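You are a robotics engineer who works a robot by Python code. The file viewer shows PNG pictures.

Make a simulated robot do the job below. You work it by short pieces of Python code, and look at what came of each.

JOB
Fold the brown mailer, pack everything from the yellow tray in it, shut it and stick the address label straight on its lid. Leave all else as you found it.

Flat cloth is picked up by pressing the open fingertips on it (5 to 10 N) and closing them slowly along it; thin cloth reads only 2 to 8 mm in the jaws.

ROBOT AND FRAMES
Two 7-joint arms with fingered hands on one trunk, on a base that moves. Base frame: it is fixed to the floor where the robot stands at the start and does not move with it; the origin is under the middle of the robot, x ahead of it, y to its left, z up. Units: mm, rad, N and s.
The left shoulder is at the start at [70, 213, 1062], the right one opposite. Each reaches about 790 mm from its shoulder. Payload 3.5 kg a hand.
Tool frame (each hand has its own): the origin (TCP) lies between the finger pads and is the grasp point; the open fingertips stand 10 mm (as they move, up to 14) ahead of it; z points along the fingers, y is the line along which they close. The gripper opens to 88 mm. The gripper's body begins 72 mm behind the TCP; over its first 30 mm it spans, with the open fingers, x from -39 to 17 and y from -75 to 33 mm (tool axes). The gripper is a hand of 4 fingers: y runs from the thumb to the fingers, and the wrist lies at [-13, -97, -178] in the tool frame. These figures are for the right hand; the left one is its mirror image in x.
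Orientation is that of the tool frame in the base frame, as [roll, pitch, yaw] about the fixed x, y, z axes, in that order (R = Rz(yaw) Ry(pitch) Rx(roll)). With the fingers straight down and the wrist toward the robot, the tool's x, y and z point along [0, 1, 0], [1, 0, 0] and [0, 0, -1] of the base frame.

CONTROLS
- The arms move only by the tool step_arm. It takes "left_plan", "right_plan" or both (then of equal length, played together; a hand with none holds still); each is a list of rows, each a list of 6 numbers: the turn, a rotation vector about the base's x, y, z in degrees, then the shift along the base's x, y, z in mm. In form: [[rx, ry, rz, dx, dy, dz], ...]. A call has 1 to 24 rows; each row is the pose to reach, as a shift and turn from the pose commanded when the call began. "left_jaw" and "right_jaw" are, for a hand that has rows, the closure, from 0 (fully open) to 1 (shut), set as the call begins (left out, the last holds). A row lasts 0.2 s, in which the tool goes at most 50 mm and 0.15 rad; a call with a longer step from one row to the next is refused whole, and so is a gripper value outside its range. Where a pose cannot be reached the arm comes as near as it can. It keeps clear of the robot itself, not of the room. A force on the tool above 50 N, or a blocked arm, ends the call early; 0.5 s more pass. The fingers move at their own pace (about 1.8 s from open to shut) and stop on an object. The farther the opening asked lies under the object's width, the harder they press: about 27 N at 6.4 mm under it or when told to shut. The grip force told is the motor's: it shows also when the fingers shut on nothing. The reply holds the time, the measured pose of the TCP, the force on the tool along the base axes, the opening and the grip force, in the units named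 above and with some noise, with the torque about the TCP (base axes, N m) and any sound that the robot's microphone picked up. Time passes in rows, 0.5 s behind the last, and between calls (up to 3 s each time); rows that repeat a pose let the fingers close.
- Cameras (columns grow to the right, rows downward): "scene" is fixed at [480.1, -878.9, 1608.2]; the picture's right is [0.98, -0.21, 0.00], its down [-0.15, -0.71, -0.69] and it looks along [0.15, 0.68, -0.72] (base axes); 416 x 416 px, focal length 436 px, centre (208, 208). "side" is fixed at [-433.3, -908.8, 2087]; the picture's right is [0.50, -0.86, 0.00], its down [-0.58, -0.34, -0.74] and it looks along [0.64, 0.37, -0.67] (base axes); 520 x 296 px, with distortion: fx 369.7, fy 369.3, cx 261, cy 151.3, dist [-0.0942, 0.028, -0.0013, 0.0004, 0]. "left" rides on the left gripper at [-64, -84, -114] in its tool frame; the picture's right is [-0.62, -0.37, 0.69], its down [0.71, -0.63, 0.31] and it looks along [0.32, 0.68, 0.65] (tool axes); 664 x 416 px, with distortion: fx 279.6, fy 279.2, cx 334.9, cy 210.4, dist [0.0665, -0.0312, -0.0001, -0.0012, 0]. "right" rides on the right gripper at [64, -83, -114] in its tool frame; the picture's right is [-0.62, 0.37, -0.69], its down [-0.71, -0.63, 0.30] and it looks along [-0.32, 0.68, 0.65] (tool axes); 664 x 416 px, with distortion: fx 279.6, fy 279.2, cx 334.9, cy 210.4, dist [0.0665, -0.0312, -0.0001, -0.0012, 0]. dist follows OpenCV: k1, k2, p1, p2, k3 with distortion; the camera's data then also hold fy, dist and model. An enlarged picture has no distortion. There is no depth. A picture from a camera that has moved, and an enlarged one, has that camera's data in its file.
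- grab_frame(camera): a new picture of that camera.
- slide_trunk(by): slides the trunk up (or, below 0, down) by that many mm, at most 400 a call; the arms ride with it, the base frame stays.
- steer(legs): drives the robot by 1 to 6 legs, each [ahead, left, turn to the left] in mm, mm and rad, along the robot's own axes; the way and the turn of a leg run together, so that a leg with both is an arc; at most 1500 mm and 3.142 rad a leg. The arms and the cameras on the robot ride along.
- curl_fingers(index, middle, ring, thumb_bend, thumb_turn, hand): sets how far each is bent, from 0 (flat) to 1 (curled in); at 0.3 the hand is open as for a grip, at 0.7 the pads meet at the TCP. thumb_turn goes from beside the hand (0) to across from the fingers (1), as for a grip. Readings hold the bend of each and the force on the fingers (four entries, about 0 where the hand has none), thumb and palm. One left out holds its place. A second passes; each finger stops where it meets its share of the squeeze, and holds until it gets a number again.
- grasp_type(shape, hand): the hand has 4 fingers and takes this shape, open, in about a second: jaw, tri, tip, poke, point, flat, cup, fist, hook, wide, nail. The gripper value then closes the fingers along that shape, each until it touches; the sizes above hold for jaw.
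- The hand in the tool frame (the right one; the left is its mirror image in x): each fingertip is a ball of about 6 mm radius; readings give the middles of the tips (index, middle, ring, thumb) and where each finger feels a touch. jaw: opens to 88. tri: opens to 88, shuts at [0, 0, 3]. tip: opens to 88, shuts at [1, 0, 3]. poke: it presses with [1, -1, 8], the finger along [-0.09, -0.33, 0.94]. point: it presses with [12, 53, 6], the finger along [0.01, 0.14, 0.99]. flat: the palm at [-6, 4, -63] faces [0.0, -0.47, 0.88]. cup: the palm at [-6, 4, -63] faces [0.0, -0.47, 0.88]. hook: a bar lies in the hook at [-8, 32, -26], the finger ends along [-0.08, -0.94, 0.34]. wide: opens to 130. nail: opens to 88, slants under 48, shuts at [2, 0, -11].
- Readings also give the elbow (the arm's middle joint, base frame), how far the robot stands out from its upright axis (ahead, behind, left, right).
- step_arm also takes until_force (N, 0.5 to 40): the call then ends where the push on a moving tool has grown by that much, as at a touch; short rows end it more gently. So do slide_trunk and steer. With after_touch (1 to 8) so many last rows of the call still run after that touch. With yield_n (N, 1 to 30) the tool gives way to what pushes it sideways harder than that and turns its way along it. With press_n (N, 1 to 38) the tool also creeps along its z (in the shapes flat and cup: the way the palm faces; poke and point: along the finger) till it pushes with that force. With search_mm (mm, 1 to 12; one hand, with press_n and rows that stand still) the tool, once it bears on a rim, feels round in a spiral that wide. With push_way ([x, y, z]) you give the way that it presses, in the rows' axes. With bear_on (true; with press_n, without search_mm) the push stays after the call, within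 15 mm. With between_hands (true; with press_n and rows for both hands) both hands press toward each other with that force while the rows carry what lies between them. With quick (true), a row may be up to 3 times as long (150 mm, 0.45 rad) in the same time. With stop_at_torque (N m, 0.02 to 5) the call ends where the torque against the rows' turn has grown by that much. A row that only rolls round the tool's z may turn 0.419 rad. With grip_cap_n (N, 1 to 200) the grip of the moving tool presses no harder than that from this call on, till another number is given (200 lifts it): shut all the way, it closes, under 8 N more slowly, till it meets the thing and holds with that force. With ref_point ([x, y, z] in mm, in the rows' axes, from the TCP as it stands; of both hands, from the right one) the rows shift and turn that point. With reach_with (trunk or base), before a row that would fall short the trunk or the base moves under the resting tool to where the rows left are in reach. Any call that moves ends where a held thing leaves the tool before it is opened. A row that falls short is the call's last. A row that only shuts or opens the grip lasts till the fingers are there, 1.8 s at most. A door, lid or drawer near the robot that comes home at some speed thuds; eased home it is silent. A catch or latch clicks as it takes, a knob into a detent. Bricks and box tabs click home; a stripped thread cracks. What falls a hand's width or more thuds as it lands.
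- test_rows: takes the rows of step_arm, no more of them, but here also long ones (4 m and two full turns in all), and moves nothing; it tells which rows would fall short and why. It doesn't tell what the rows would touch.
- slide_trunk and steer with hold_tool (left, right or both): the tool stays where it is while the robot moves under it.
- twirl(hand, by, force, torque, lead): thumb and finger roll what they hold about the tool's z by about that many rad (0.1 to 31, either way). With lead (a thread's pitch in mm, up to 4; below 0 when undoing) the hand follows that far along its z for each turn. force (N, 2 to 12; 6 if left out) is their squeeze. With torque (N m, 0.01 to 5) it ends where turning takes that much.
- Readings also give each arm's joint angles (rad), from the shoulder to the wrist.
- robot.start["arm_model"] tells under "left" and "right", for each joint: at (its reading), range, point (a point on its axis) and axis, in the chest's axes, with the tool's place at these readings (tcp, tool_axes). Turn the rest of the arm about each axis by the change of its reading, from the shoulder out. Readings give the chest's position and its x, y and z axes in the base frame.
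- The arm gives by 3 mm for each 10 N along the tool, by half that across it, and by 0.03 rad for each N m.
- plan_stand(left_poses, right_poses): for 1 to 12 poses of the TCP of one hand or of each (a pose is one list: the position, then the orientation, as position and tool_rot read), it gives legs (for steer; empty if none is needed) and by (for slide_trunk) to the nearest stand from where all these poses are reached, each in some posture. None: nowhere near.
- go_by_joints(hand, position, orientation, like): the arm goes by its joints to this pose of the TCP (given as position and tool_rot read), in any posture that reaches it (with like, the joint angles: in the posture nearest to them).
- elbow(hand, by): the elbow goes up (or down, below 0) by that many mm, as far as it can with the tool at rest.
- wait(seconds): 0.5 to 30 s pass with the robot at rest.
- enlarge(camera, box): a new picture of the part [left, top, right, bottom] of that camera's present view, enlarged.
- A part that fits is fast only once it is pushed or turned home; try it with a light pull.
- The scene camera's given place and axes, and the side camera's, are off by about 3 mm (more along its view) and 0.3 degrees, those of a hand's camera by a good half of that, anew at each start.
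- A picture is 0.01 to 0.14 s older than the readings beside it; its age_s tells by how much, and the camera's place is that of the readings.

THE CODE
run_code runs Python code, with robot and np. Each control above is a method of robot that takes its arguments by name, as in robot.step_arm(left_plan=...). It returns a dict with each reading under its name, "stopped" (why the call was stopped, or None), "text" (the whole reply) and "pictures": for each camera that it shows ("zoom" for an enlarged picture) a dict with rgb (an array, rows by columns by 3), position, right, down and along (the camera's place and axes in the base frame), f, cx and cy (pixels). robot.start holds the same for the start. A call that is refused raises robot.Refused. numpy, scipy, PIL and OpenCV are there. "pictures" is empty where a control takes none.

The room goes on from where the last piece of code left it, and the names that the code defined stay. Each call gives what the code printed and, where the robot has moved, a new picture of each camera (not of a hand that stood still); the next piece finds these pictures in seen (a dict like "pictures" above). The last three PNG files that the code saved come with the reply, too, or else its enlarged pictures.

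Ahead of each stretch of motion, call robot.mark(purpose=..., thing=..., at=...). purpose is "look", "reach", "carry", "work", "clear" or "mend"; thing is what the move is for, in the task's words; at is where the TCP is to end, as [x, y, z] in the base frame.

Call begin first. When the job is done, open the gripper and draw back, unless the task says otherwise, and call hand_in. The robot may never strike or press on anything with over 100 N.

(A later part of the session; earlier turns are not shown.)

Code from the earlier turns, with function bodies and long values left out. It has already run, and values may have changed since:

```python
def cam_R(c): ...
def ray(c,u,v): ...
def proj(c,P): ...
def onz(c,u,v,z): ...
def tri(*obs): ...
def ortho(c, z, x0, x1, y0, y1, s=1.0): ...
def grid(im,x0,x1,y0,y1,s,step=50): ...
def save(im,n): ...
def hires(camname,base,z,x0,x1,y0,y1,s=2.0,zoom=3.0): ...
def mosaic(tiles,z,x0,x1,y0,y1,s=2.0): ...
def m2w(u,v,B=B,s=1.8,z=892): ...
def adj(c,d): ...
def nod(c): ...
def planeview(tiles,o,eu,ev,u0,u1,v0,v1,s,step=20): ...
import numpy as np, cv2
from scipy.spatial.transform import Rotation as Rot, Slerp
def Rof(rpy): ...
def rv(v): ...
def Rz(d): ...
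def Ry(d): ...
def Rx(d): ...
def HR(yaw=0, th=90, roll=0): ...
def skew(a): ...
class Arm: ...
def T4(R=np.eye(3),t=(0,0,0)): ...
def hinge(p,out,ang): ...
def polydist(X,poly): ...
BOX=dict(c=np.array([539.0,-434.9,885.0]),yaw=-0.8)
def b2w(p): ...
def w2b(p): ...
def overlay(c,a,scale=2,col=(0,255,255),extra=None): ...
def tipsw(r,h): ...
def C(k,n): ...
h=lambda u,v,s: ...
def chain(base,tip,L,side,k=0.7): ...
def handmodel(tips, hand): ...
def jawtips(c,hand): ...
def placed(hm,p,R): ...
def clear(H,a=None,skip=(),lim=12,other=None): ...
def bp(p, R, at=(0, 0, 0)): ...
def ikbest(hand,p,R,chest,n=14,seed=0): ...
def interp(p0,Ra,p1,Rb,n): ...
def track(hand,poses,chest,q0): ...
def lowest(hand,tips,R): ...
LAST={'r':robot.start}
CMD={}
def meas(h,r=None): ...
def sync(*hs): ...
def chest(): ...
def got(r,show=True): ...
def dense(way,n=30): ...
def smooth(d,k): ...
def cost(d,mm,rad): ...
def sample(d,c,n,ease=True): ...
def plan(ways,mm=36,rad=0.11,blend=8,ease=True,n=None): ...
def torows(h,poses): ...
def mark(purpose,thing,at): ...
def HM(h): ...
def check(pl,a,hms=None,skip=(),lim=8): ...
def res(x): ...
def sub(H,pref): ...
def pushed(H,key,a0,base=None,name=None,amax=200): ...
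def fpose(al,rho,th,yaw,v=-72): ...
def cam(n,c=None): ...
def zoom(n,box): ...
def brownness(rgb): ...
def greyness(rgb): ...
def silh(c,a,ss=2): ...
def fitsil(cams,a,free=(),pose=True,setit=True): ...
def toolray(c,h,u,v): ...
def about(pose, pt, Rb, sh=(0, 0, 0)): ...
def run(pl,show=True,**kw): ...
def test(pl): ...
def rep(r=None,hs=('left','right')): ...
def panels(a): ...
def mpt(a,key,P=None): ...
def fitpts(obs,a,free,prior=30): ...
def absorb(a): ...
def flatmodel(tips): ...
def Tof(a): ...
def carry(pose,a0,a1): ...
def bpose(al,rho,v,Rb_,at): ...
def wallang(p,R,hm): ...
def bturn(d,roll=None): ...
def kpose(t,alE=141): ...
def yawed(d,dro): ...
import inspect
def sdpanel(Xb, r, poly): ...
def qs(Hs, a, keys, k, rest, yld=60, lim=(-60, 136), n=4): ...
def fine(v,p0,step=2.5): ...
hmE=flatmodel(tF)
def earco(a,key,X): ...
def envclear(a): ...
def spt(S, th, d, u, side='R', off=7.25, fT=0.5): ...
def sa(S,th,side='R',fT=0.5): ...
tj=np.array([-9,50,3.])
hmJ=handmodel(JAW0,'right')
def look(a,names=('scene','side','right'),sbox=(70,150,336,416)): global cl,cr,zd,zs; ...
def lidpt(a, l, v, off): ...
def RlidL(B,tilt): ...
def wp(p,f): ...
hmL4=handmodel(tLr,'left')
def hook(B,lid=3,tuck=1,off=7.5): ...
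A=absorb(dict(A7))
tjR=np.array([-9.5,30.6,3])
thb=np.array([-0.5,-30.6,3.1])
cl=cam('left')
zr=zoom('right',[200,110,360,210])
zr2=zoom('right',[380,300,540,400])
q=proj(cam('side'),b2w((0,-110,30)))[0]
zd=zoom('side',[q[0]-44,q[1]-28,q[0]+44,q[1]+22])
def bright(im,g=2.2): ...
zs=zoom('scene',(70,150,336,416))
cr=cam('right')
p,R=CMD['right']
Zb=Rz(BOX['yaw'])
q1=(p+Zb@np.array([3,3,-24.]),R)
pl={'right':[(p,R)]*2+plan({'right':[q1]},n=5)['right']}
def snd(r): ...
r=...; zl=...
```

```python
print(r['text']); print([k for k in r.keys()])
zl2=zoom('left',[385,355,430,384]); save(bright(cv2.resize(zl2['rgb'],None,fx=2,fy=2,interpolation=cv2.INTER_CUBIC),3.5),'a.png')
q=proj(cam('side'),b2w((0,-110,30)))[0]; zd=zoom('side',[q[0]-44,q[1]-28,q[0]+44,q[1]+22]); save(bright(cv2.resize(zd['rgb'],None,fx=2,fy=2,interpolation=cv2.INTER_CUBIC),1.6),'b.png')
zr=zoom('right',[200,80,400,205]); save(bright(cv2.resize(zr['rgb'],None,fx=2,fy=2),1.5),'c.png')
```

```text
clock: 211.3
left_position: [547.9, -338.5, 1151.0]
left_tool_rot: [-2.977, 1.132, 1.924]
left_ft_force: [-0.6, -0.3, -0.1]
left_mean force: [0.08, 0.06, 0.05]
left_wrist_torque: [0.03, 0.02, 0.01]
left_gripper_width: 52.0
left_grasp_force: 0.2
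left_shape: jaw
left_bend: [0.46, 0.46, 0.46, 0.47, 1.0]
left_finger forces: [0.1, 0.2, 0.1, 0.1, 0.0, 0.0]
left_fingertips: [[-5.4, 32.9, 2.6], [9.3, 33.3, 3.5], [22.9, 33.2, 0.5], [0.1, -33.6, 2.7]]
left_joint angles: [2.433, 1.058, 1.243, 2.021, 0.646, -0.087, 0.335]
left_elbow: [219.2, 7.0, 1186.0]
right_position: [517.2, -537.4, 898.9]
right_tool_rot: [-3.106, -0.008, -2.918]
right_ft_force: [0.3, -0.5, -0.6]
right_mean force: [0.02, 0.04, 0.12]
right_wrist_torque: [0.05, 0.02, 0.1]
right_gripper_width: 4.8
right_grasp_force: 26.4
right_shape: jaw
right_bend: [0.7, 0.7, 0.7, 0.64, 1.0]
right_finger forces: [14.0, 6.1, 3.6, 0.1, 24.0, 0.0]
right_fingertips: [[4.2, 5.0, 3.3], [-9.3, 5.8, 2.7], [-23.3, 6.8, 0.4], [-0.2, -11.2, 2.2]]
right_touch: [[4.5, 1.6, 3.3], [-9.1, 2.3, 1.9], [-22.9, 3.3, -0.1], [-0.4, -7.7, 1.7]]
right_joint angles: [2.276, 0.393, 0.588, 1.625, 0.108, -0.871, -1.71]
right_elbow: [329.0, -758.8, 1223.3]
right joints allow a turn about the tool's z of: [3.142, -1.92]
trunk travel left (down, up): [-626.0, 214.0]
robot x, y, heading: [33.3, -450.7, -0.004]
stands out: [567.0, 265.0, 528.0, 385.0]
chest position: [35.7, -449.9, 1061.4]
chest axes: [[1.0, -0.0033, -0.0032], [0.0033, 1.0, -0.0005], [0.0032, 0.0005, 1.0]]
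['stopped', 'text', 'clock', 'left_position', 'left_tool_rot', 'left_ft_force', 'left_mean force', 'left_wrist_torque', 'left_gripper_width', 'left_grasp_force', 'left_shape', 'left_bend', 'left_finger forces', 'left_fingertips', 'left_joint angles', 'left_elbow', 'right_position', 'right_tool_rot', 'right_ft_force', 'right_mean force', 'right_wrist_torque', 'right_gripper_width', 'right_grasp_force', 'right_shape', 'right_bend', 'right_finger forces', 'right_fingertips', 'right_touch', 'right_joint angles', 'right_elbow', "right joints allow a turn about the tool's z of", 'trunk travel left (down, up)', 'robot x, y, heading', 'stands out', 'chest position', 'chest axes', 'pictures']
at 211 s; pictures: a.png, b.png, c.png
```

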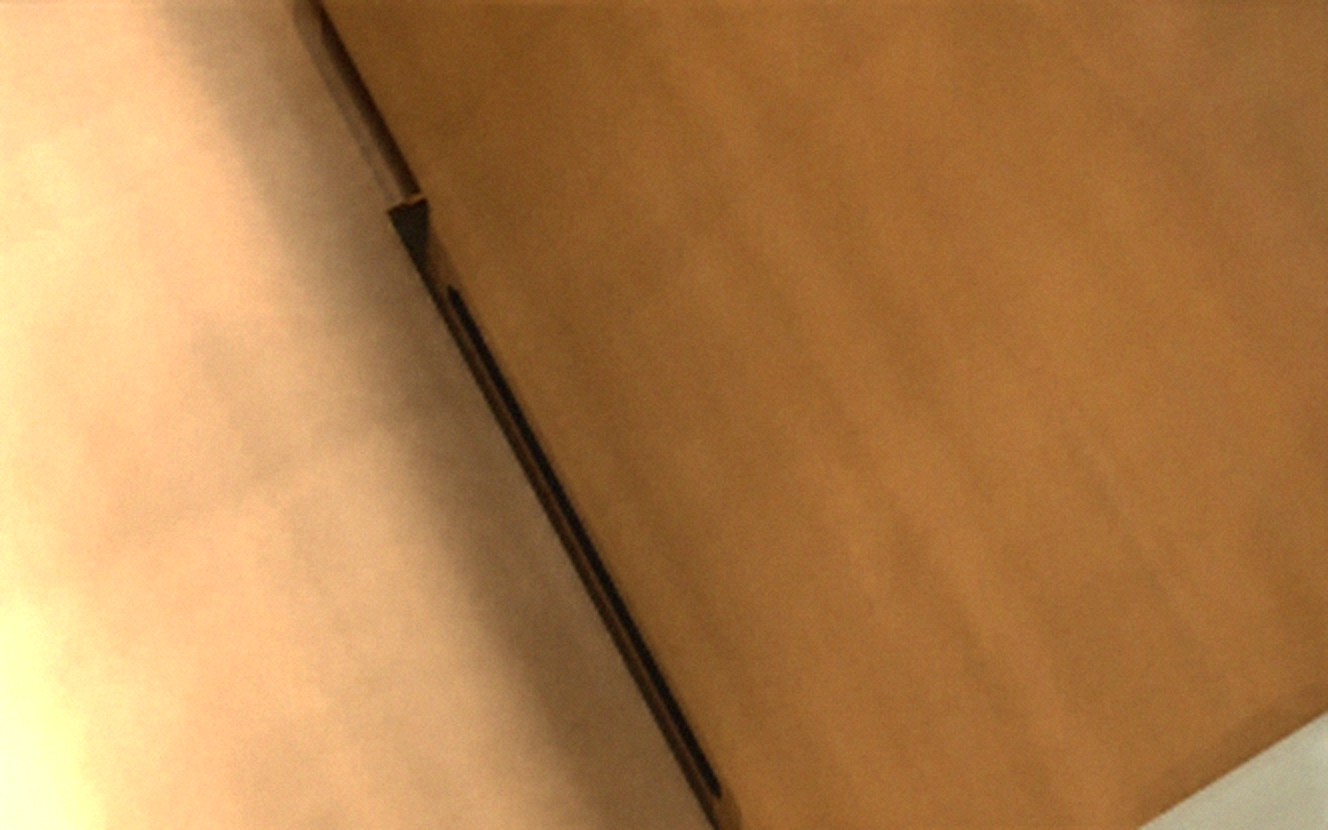

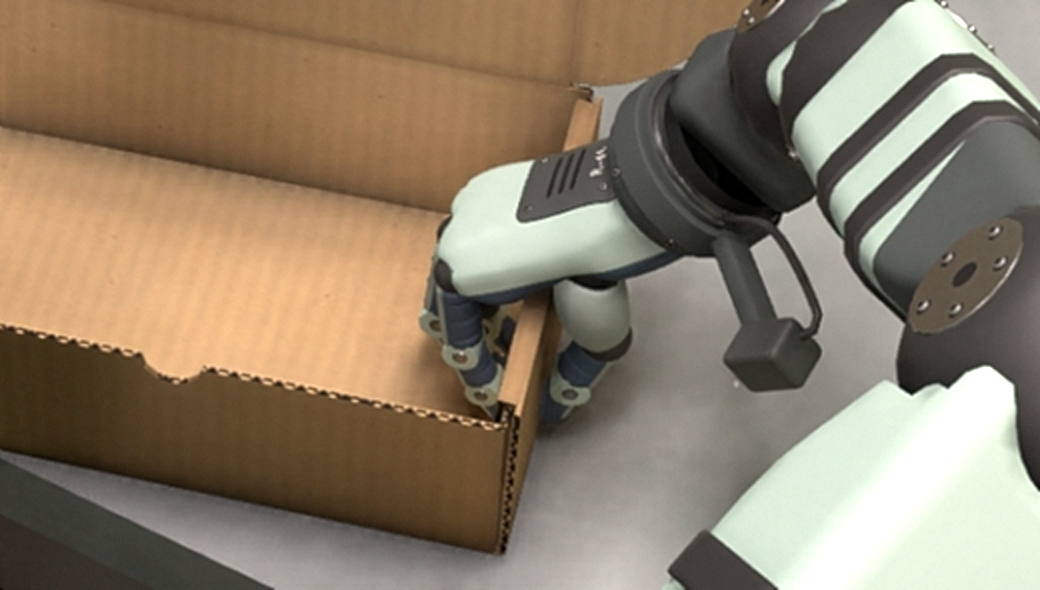

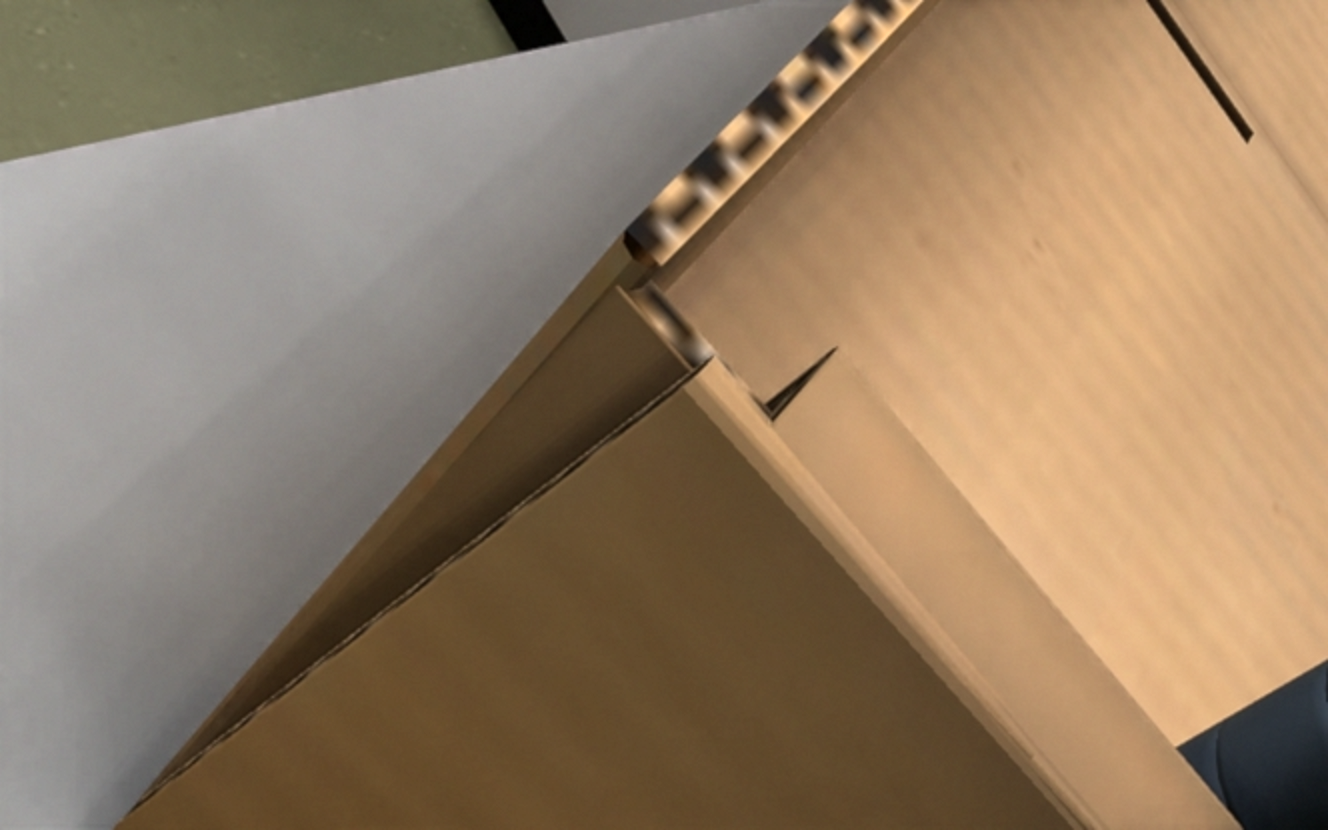

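```python
KNOWN=('clock','left_','right_','trunk travel','robot x','stands out','chest ','left joints','right joints','stopped')
def rep(r=None,hs=('left','right')):
    r=r or LAST['r']
    print('t',r.get('clock'),'stopped:',r['stopped'],'|',[l for l in r['text'].split('\n') if not l.startswith(KNOWN) or 'sound' in l or 'click' in l])
    for h in hs:
        p,R=meas(h,r); print(' ',h,'box',w2b(p),'rpy',np.degrees(r[h+'_tool_rot']),'F',Rz(-BOX['yaw'])@np.array(r[h+'_ft_force']),'w',r[h+'_gripper_width'],'ff',r[h+'_finger forces'],'q',np.round(r[h+'_joint angles'],2).tolist())
A.update(SR=90,TR=90,IR=90,eFR=90,eBR=90)
a_=dict(A,rz=3.6,tu=-4,tv=-2)
look(a_,('scene','side','right'),sbox=(70,120,336,386))
```

```text
at 211 s; pictures: a.png, b.png, c.png
```

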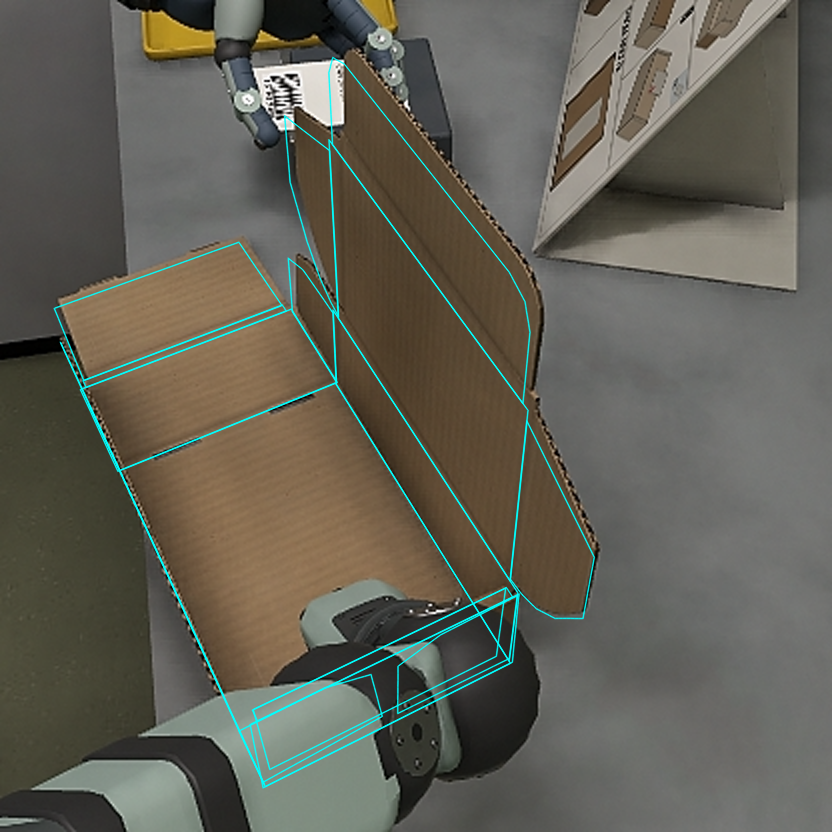

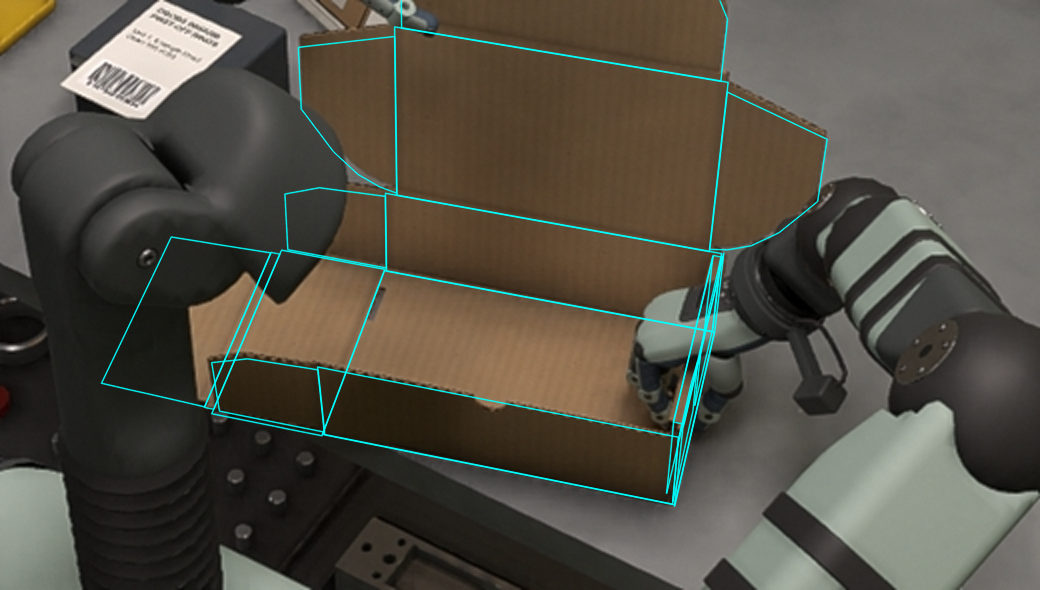

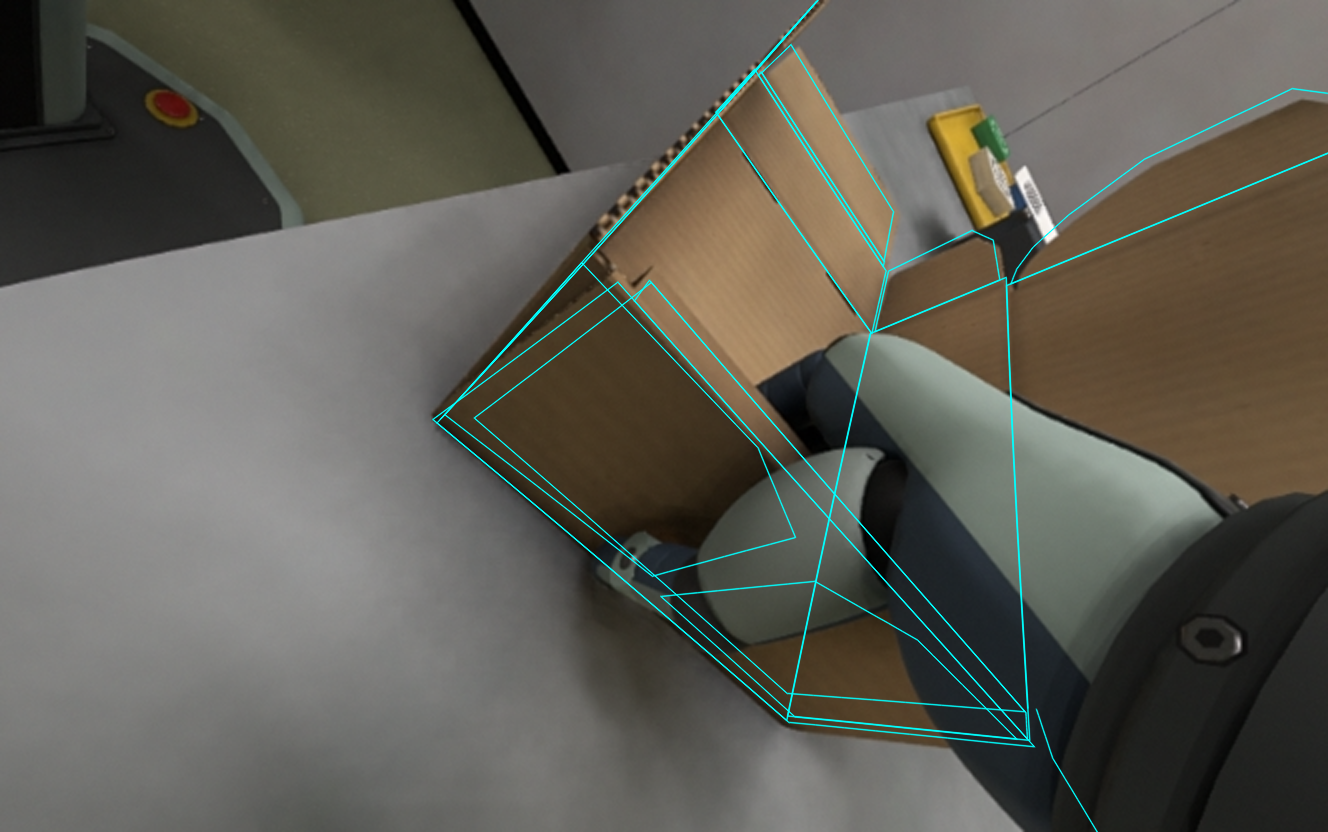

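```python
ob=[(zs,2,(597,548),('dR',5)),(zs,2,(296,107),('dL',5)),(zs,2,(292,403),'LB'),(zs,2,(177,448),'LF'),(zs,2,(57,299),('IL',3)),(zs,2,(246,237),('IL',2)),(zs,2,(531,393),('lid',3)),(zs,2,(297,255),('eBL',2)),
    (zd,2,(826,132),('dR',5)),(zd,2,(676,434),('F',3)),(zd,2,(673,504),('SR',0)),(zd,2,(377,304),'LB'),(zd,2,(298,40),('dL',5)),
    (cr,2,(434,415),('SR',0)),(cr,2,(792,724),('SR',1)),(cr,2,(600,226),('F',3))]
A8=fitpts(ob,a_,['tu','tv','rz','B','F','lid'],prior=20); A=absorb(dict(A8))
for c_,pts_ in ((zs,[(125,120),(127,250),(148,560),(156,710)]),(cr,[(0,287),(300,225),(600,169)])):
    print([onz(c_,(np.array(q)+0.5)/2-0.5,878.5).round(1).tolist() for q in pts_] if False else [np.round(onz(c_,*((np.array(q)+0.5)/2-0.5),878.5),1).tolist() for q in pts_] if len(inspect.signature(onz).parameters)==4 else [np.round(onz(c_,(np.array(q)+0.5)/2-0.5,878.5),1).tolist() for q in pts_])
print(b2w(panels(A)['IL']), b2w(panels(A)['base']))
M_=np.array([-1,1,1.])
tFL=np.array([[11,81.5,-21],[-8.9,89.6,-17.1],[-27.7,82.7,-20.9],[80,8.8,-53.2]])*M_
hmEL=(hmE[0]*M_,hmE[1],hmE[2]); fiL,fmL,frL=tFL[:3]
tjL=tjR*M_; thbL=thb*M_
Lp={'eB0':bp((95,168,42),HR(-90,95),fiL),'eB1':bp((14,84,38),HR(-90,90),fiL),'eF0':bp((-100,172,42),HR(-90,82),frL),'eF1':bp((-16,84,38),HR(-90,82),frL),
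 'under':bp((-58,250,-14),HR(-90,76),fmL),'S58':bp(spt(58,10,52,-40,'L'),HR(-90,60),fmL),'S90':bp(spt(90,40,50,-25,'L'),HR(-90,60),tjL),'roll':bp((-23,126,62),HR(-90,99),thbL),'pinch':bp((-20,114,18),HR(-90,92))}
Rp={'press':bp((-7,-25,6),HR(90,95),tj),'trap':bp((0,104,6),HR(90,95),tj)}
for bx,by in [(33,-451),(-50,-451),(-90,-451),(33,-560),(-40,-540),(-100,-380),(-130,-300)]:
    ch=np.array([bx+2,by,1062.]); o={}
    for k,q in Lp.items(): s=ikbest('left',*q,ch,n=4); o[k]=round(float(s[0][0]),2) if s else None
    for k,q in Rp.items(): s=ikbest('right',*q,ch,n=4); o[k]=round(float(s[0][0]),2) if s else None
    print(bx,by,o)
```

```text
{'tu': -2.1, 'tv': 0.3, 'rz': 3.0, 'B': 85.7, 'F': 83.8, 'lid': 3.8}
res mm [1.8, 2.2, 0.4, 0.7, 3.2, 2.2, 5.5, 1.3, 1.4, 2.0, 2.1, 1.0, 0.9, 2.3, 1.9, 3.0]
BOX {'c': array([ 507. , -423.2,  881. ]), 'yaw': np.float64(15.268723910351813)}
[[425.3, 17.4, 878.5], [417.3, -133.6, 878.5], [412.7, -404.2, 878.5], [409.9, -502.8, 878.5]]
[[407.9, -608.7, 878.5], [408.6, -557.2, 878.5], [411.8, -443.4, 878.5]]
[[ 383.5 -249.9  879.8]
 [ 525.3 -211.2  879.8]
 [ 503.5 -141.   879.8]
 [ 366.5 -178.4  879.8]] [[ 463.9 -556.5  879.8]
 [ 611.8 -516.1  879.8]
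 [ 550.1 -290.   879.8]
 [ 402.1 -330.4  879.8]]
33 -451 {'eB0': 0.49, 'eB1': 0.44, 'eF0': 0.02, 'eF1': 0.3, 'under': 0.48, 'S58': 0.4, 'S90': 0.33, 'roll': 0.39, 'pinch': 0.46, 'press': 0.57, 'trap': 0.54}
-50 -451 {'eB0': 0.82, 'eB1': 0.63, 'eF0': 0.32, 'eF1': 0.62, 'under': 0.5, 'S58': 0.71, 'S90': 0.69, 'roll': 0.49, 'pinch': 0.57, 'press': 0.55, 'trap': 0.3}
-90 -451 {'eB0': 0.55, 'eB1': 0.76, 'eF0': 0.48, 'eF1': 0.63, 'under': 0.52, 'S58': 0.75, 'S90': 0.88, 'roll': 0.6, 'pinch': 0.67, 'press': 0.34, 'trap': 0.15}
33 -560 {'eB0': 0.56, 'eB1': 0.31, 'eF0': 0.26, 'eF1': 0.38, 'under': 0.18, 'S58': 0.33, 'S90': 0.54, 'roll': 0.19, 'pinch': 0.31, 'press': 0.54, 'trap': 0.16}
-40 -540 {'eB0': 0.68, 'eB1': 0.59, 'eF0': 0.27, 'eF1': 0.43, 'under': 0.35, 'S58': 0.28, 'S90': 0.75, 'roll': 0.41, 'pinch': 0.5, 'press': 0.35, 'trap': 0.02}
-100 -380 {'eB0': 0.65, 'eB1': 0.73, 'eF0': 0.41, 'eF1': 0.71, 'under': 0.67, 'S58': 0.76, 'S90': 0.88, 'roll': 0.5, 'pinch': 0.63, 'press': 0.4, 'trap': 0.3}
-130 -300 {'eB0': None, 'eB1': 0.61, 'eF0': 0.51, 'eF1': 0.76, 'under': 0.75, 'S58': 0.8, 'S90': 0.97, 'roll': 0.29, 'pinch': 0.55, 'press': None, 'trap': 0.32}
at 211 s; pictures: none, as the robot has not moved
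```

```python
A.update(B=84.5,lid=0,F=84)
REL=HR(-90,90)
eB=[bp(p,R_,fiL) for p,R_ in [((96,168,42),HR(-90,94)),((62,165,42),HR(-90,93)),((36,147,41),HR(-90,91)),((18,126,40),REL),((8,104,40),REL),((7,86,40),REL)]]
Hs=[placed(hmEL,*q) for q in fine(eB[1:],eB[0])]
o,rs=qs(Hs,dict(A,eBL=0),['B','eBL'],{'B':12,'eBL':1.0},{'B':85,'eBL':0},lim=(-60,150))
print(o[::4],o[-1])
def earco(a,key,X):
    P=panels(a)[key]; e1=(P[1]-P[0])/np.linalg.norm(P[1]-P[0]); e2=(P[4]-P[0])/np.linalg.norm(P[4]-P[0]); d=w2b(X)-P[0]; return np.c_[d@e1,d@e2+3,d@np.cross(e1,e2)]
ff=fine(eB[1:],eB[0])
for i in list(range(0,len(Hs),8))+[-1]:
    a_=dict(A); a_.update(o[i]); p,R=ff[i]; print(o[i],earco(a_,'eBL',p+tFL[:3]@R.T).round(0).tolist(),clear(Hs[i],a_,('eBL',),25))
rndL=[bp(p,R_,fiL) for p,R_ in [((5,130,42),REL),((-20,185,44),HR(-95,88))]]+[bp(p,R_,frL) for p,R_ in [((-60,214,44),HR(-102,86)),((-102,212,43),HR(-108,85)),((-102,174,42),HR(-108,85))]]
eF=[bp(p,R_,frL) for p,R_ in [((-64,165,41),HR(-103,85)),((-37,147,40),HR(-97,85)),((-18,126,40),HR(-92,85)),((-8,104,40),HR(-90,85)),((-7,86,40),HR(-90,85))]]
ff=fine(eF,rndL[-1]); Hs=[placed(hmEL,*q) for q in ff]
o,rs=qs(Hs,dict(A,eFL=0),['F','eFL'],{'F':12,'eFL':1.0},{'F':84,'eFL':0},lim=(-60,150))
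for i in list(range(0,len(Hs),8))+[-1]:
    a_=dict(A,eBL=75); a_.update(o[i]); p,R=ff[i]; print(o[i],earco(a_,'eFL',p+tFL[:3]@R.T).round(0).tolist(),clear(Hs[i],a_,('eFL',),25))
for q in (rndL[3],rndL[4]): s=ikbest('left',*q,chest(),n=4); print(round(s[0][0],2))
prR=bp((-7,-45,8),HR(90,99),tj); print(w2b(prR[0]),clear(placed(hmJ,*prR),A,(),12)); print(clear(placed(hmJ,*bp((-7,-45,5),HR(90,96),tj)),A,(),12))
```

```text
[{'B': 85.0, 'eBL': -0.0}, {'B': 85.3, 'eBL': 3.8}, {'B': 86.0, 'eBL': 13.3}, {'B': 86.6, 'eBL': 23.7}, {'B': 87.2, 'eBL': 34.3}, {'B': 87.4, 'eBL': 45.5}, {'B': 87.3, 'eBL': 56.5}, {'B': 86.6, 'eBL': 66.8}, {'B': 85.9, 'eBL': 79.8}, {'B': 84.9, 'eBL': 91.7}, {'B': 84.2, 'eBL': 101.8}, {'B': 83.4, 'eBL': 110.8}, {'B': 82.4, 'eBL': 120.7}, {'B': 82.1, 'eBL': 130.9}, {'B': 82.1, 'eBL': 138.7}] {'B': 82.1, 'eBL': 138.7}
{'B': 85.0, 'eBL': -0.0} [[52.0, 45.0, 13.0], [44.0, 42.0, 33.0], [51.0, 48.0, 52.0]] {'disp': ('palm', 16.5), 'label': ('thumb1', 17.9)}
{'B': 86.0, 'eBL': 13.3} [[50.0, 43.0, 6.0], [38.0, 40.0, 24.0], [40.0, 45.0, 43.0]] {'disp': ('palm', 18.7), 'label': ('thumb1', 22.4)}
{'B': 87.2, 'eBL': 34.3} [[50.0, 42.0, 7.0], [32.0, 39.0, 19.0], [27.0, 44.0, 38.0]] {}
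{'B': 87.3, 'eBL': 56.5} [[51.0, 41.0, 7.0], [30.0, 37.0, 11.0], [18.0, 42.0, 27.0]] {'B': ('middle3', 24.8)}
{'B': 85.9, 'eBL': 79.8} [[55.0, 38.0, 11.0], [34.0, 36.0, 7.0], [17.0, 41.0, 17.0]] {'B': ('ring3', 16.9)}
{'B': 84.2, 'eBL': 101.8} [[62.0, 35.0, 19.0], [44.0, 33.0, 7.0], [25.0, 39.0, 10.0]] {'B': ('ring3', 19.3)}
{'B': 82.4, 'eBL': 120.7} [[69.0, 32.0, 27.0], [56.0, 31.0, 10.0], [37.0, 37.0, 7.0]] {'eFL': ('thumb3', 17.0)}
{'B': 82.1, 'eBL': 138.7} [[72.0, 31.0, 37.0], [64.0, 30.0, 16.0], [47.0, 36.0, 7.0]] {'eFL': ('thumb3', 14.7)}
{'B': 82.1, 'eBL': 138.7} [[72.0, 31.0, 37.0], [64.0, 30.0, 16.0], [47.0, 36.0, 7.0]] {'eFL': ('thumb3', 14.7)}
{'F': 84.0, 'eFL': 0.0} [[70.0, 49.0, -54.0], [56.0, 44.0, -38.0], [58.0, 45.0, -18.0]] {}
{'F': 84.9, 'eFL': 15.2} [[52.0, 46.0, -48.0], [44.0, 41.0, -28.0], [51.0, 42.0, -9.0]] {}
{'F': 86.1, 'eFL': 38.9} [[32.0, 43.0, -42.0], [34.0, 38.0, -20.0], [49.0, 40.0, -7.0]] {}
{'F': 85.6, 'eFL': 64.1} [[21.0, 41.0, -29.0], [33.0, 36.0, -11.0], [53.0, 38.0, -7.0]] {}
{'F': 84.1, 'eFL': 88.6} [[21.0, 39.0, -17.0], [40.0, 34.0, -7.0], [60.0, 35.0, -13.0]] {'F': ('index3', 20.7), 'eBL': ('ring3', 24.4)}
{'F': 83.0, 'eFL': 108.9} [[30.0, 38.0, -9.0], [51.0, 32.0, -7.0], [66.0, 33.0, -20.0]] {'eBL': ('ring2', 15.3)}
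{'F': 81.3, 'eFL': 127.1} [[41.0, 36.0, -6.0], [61.0, 30.0, -11.0], [72.0, 30.0, -29.0]] {'eBL': ('ring1', 11.7)}
{'F': 81.2, 'eFL': 135.2} [[46.0, 36.0, -6.0], [66.0, 30.0, -14.0], [74.0, 30.0, -32.0]] {'eBL': ('ring1', 12.2)}
0.14
0.24
[-16.  -93.9  18.8] {'base': ('middle3', 2.0), 'eFR': ('thumb1', -4.9), 'SR': ('thumb1', -10.1), 'TR': ('thumb1', -9.4), 'IR': ('thumb1', -5.7), 'table': ('middle3', 4.5)}
{'base': ('middle3', -1.0), 'eFR': ('thumb1', -5.3), 'SR': ('thumb1', -9.9), 'TR': ('thumb1', -9.7), 'IR': ('thumb1', -5.9), 'table': ('middle3', 1.5)}
at 211 s; pictures: none, as the robot has not moved
```

```python
mark('work','right side wall of the mailer, held down',CMD['right'][0])
got(robot.step_arm(right_plan=[[0]*6]*4,press_n=28,bear_on=True,push_way=[0,0,-1])); sync('right')
p,R=CMD['left']; Zb=Rz(BOX['yaw']); print(w2b(tipsw(LAST['r'],'left')))
out=(p+Zb@np.array([20,30,4.]),R); sl=Slerp([0,1],Rot.from_matrix([R,eB[0][1]]))
out2=(p+Zb@np.array([35,110,-5.]),sl(0.25).as_matrix())
pl=plan({'left':[out,out2]},mm=26,rad=0.1,blend=8); check(pl,A,{'left':hmL4},lim=10)
mark('reach','left back corner ear of the mailer',eB[0][0])
if test(pl):
    r=run(pl)
    got(robot.curl_fingers(index=0,middle=0,ring=0,thumb_bend=0.7,thumb_turn=0,hand='left'),False)
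    way=[bp((108,215,170),Rz(-BOX['yaw'])@sl(0.75).as_matrix(),fiL),bp((102,190,80),HR(-90,96),fiL),eB[0]]
    pl=plan({'left':way},mm=24,rad=0.09,blend=10); check(pl,A,{'left':hmEL},lim=22); test(pl)
    look(A,('scene','side','left'),sbox=(70,120,336,386))
```

```text
t 212.3 stopped: None | ['heard: click, click']
  left box [ 59.1  71.  270.4] rpy [-170.7   65.   109.9] F [ 0.8 -0.2  0. ] w 52.0 ff [0.1, 0.2, 0.0, 0.1, 0.0, 0.0] q [2.43, 1.06, 1.24, 2.02, 0.64, -0.09, 0.33]
  right box [ -20.9 -111.9   14.7] rpy [-178.2    0.3 -167.1] F [-1.9 -3.7 25.8] w 5.4 ff [15.4, 6.9, 4.0, 0.0, 30.3, 0.0] q [2.26, 0.39, 0.58, 1.62, 0.1, -0.86, -1.72]
[[ 91.8  64.2 272. ]
 [ 91.6  69.5 258.2]
 [ 91.3  78.  247.2]
 [ 25.4  70.8 271.5]]
left 6 rows; ik err 0.0 margin 0.55 q end [ 2.4  1.1  1.2  1.6  0.7 -0.7 -0.5]
   0 {'tuck': ('index3', -5.7)}
   1 {'tuck': ('index3', 3.8)}
test: every row is in reach
t 214.7 stopped: None | []
  left box [ 97.7 181.1 267. ] rpy [170.7  50.   74. ] F [-0.2 -0.5  1.1] w 52.0 ff [0.1, 0.0, 0.0, 0.0, 0.0, 0.0] q [2.49, 1.12, 1.09, 1.6, 0.68, -0.68, -0.43]
  right box [ -20.3 -111.4   14.7] rpy [-178.1    0.4 -167.2] F [-4.7 -4.3 27.9] w 5.9 ff [15.6, 7.1, 3.8, 0.1, 30.5, 0.0] q [2.26, 0.39, 0.58, 1.62, 0.1, -0.85, -1.72]
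left 18 rows; ik err 0.0 margin 0.43 q end [ 2.3  0.8  0.6  1.5  0.6 -0.9 -2. ]
   15 {'eBL': ('index3', 16.9)}
   16 {'eBL': ('index3', 9.8)}
   17 {'eBL': ('index2', 7.4), 'disp': ('palm', 16.3), 'label': ('thumb1', 17.4)}
test: every row is in reach
at 216 s; pictures: scene, right, left, side, a.png, b.png, c.png
```

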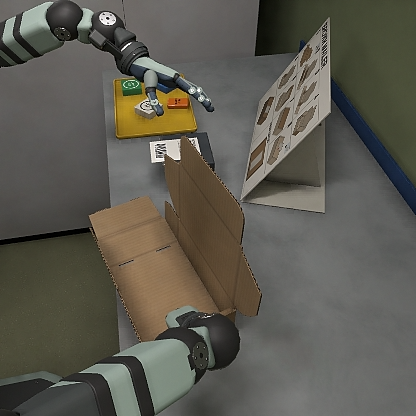

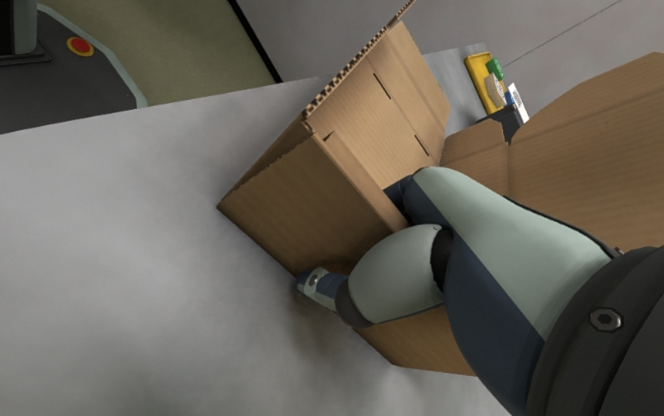

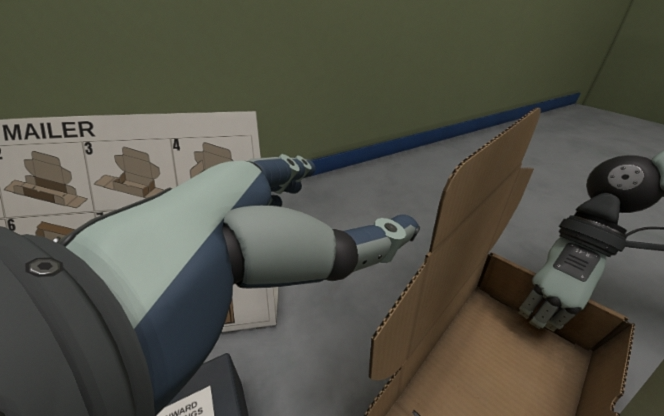

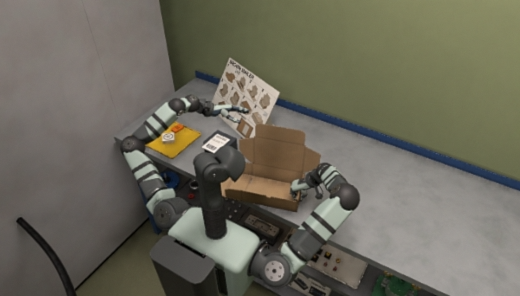

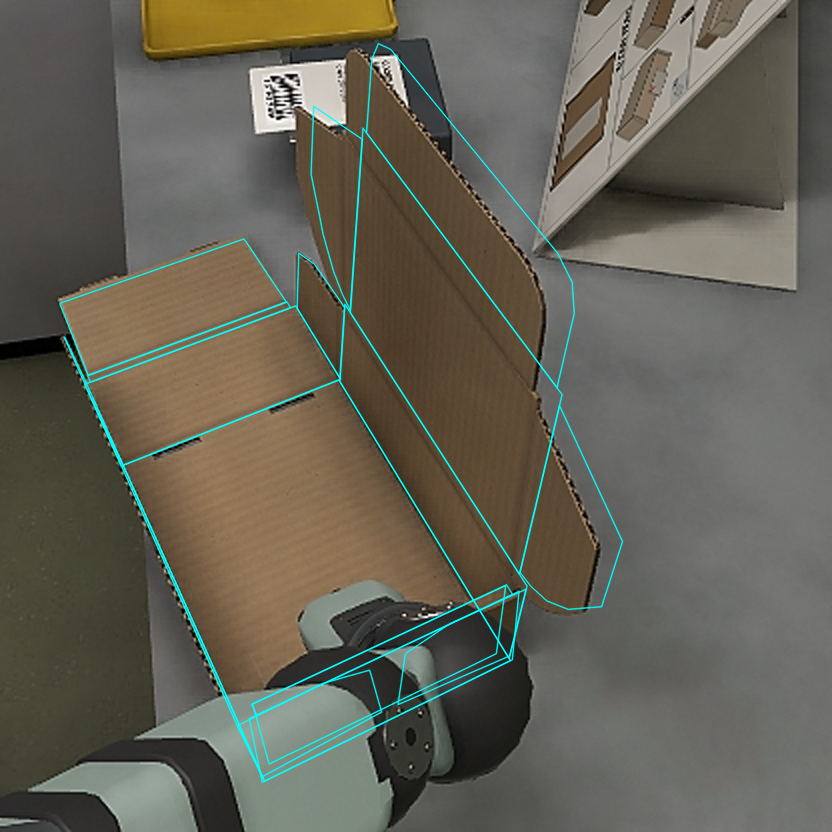

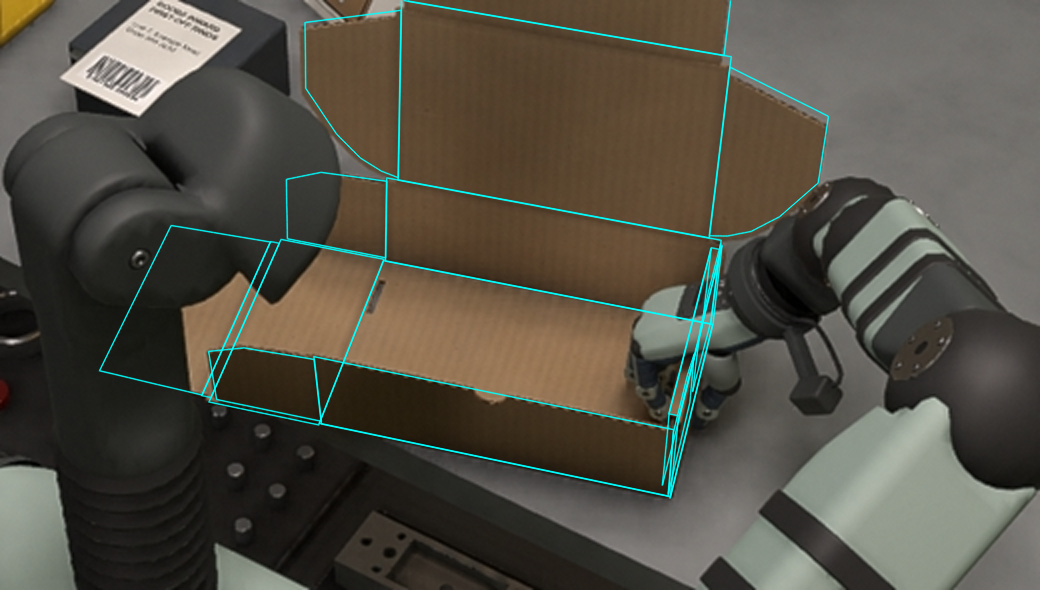

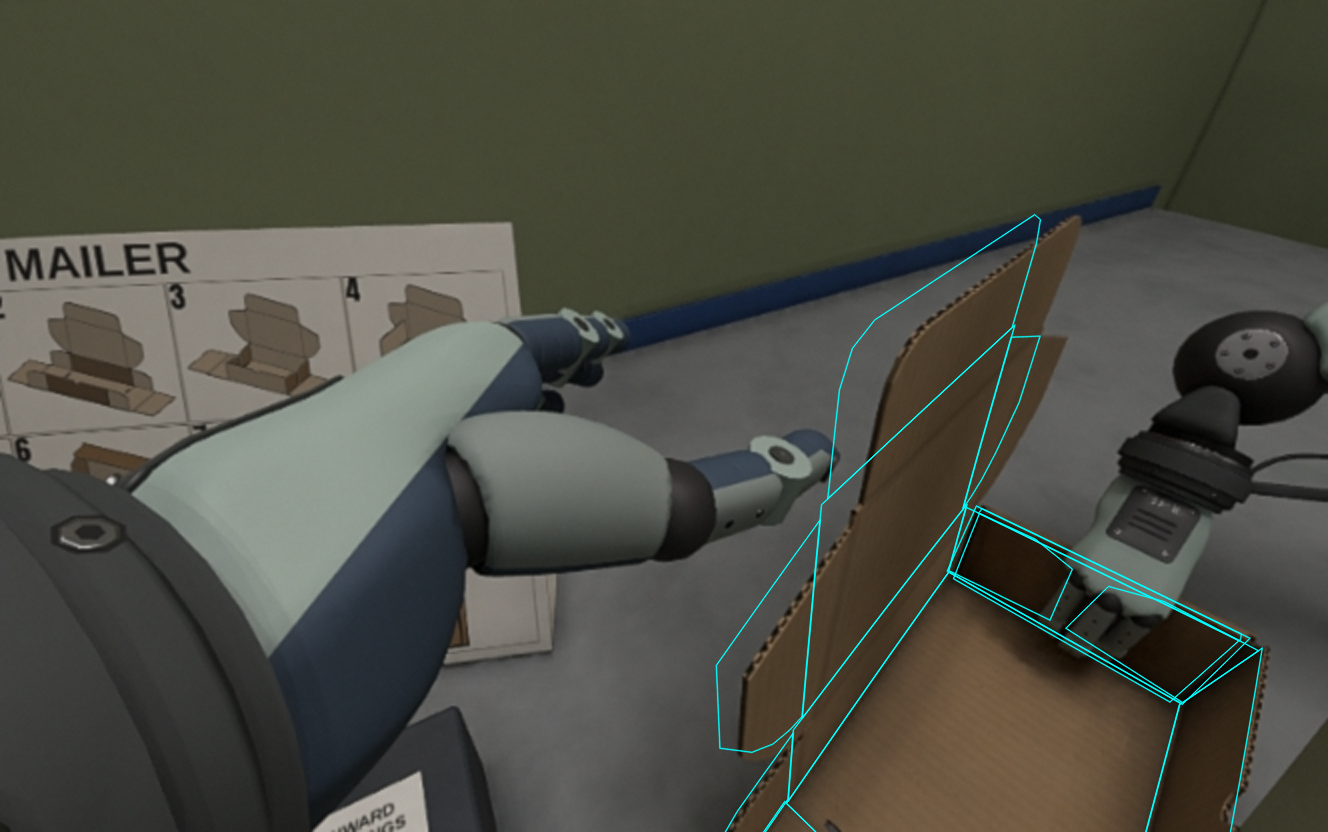

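```python
import inspect
print(A,BOX)
def eul(R): return np.degrees(Rot.from_matrix(R).as_euler('xyz')).round(0)
for nm in ['way','eB','rndL','eF']:
    print(nm)
    for w in globals()[nm]: print('  ',w2b(w[0]).round(1),eul(w[1]))
print('fiL',fiL,'fmL',fmL,'frL',frL,'tjL',tjL,'thbL',thbL)
print(LAST['r']['text'])
look(A)
```

```text
{'F': 84, 'B': 84.5, 'eBR': 90, 'eFR': 90, 'SR': 90, 'lid': 0, 'dR': 2, 'TR': 90, 'IR': 90, 'SL': 0, 'rx': 0, 'tw': 0, 'ry': 0} {'c': array([ 507. , -423.2,  881. ]), 'yaw': np.float64(15.268723910351813)}
way
   [ 85.3 290.6 138.9] [174.  15.  34.]
   [113.  273.2  67.6] [-174.    0.   15.]
   [107.  250.8  26.7] [-176.    0.   15.]
eB
   [107.  250.8  26.7] [-176.    0.   15.]
   [ 73.  247.5  25.3] [-177.    0.   15.]
   [ 47.  228.9  21.4] [-179.   -0.   15.]
   [ 29.  207.5  19. ] [180.   0.  15.]
   [ 19.  185.5  19. ] [180.   0.  15.]
   [ 18.  167.5  19. ] [180.   0.  15.]
rndL
   [ 16.  211.5  21. ] [180.   0.  15.]
   [ -2.  264.5  20.2] [178.   0.  10.]
   [-70.2 299.   17.4] [176.   0.   3.]
   [-103.4  297.2   15. ] [175.   0.  -3.]
   [-103.4  259.2   14. ] [175.   0.  -3.]
eF
   [-72.9 249.7  13. ] [175.   0.   2.]
   [-54.7 230.3  12. ] [175.   0.   8.]
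   [-42.9 207.5  12. ] [175.   0.  13.]
   [-35.7 184.6  12. ] [175.   0.  15.]
   [-34.7 166.6  12. ] [175.   0.  15.]
fiL [-11.   81.5 -21. ] fmL [  8.9  89.6 -17.1] frL [ 27.7  82.7 -20.9] tjL [ 9.5 30.6  3. ] thbL [  0.5 -30.6   3.1]
clock: 216.0
left_position: [553.9, -222.5, 1148.2]
left_tool_rot: [2.979, 0.873, 1.292]
left_ft_force: [0.7, 0.7, 1.0]
left_mean force: [0.04, 0.05, 0.07]
left_wrist_torque: [-0.01, -0.04, -0.01]
left_gripper_width: 72.4
left_grasp_force: 0.1
left_shape: fingers
left_bend: [0.06, 0.09, 0.06, 0.74, 0.69]
left_finger forces: [0.0, 0.1, 0.0, 0.0, 0.1, 0.1]
left_fingertips: [[-9.1, 75.8, -14.0], [9.2, 78.3, -9.1], [26.6, 76.7, -15.4], [-34.9, -7.1, -1.9]]
left_joint angles: [2.491, 1.117, 1.089, 1.595, 0.684, -0.681, -0.433]
left_elbow: [206.6, 17.1, 1176.5]
right_position: [516.7, -536.0, 895.7]
right_tool_rot: [-3.109, 0.007, -2.919]
right_ft_force: [-2.1, -5.3, 27.5]
right_mean force: [-2.4, -4.88, 26.81]
right_still pressing with: 28
right_wrist_torque: [-0.07, -0.06, 0.06]
right_gripper_width: 5.9
right_grasp_force: 26.9
right_shape: jaw
right_bend: [0.71, 0.71, 0.71, 0.63, 1.0]
right_finger forces: [15.6, 7.0, 3.8, 0.1, 30.5, 0.1]
right_fingertips: [[4.4, 3.0, 1.8], [-8.3, 4.9, 0.6], [-22.9, 4.5, -1.6], [-0.7, -12.5, 1.9]]
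right_touch: [[4.0, 1.5, 2.4], [-9.7, 1.7, 0.3], [-23.6, 2.4, -1.3], [-0.1, -9.4, 1.4]]
right_joint angles: [2.264, 0.387, 0.583, 1.62, 0.096, -0.85, -1.716]
right_elbow: [331.8, -760.0, 1221.7]
trunk travel left (down, up): [-626.0, 214.0]
robot x, y, heading: [33.3, -450.7, -0.004]
stands out: [609.0, 265.0, 536.0, 383.0]
chest position: [33.4, -450.0, 1061.6]
chest axes: [[1.0, -0.0033, 0.0005], [0.0033, 1.0, -0.0005], [-0.0005, 0.0005, 1.0]]
at 216 s; pictures: a.png, b.png, c.png
```

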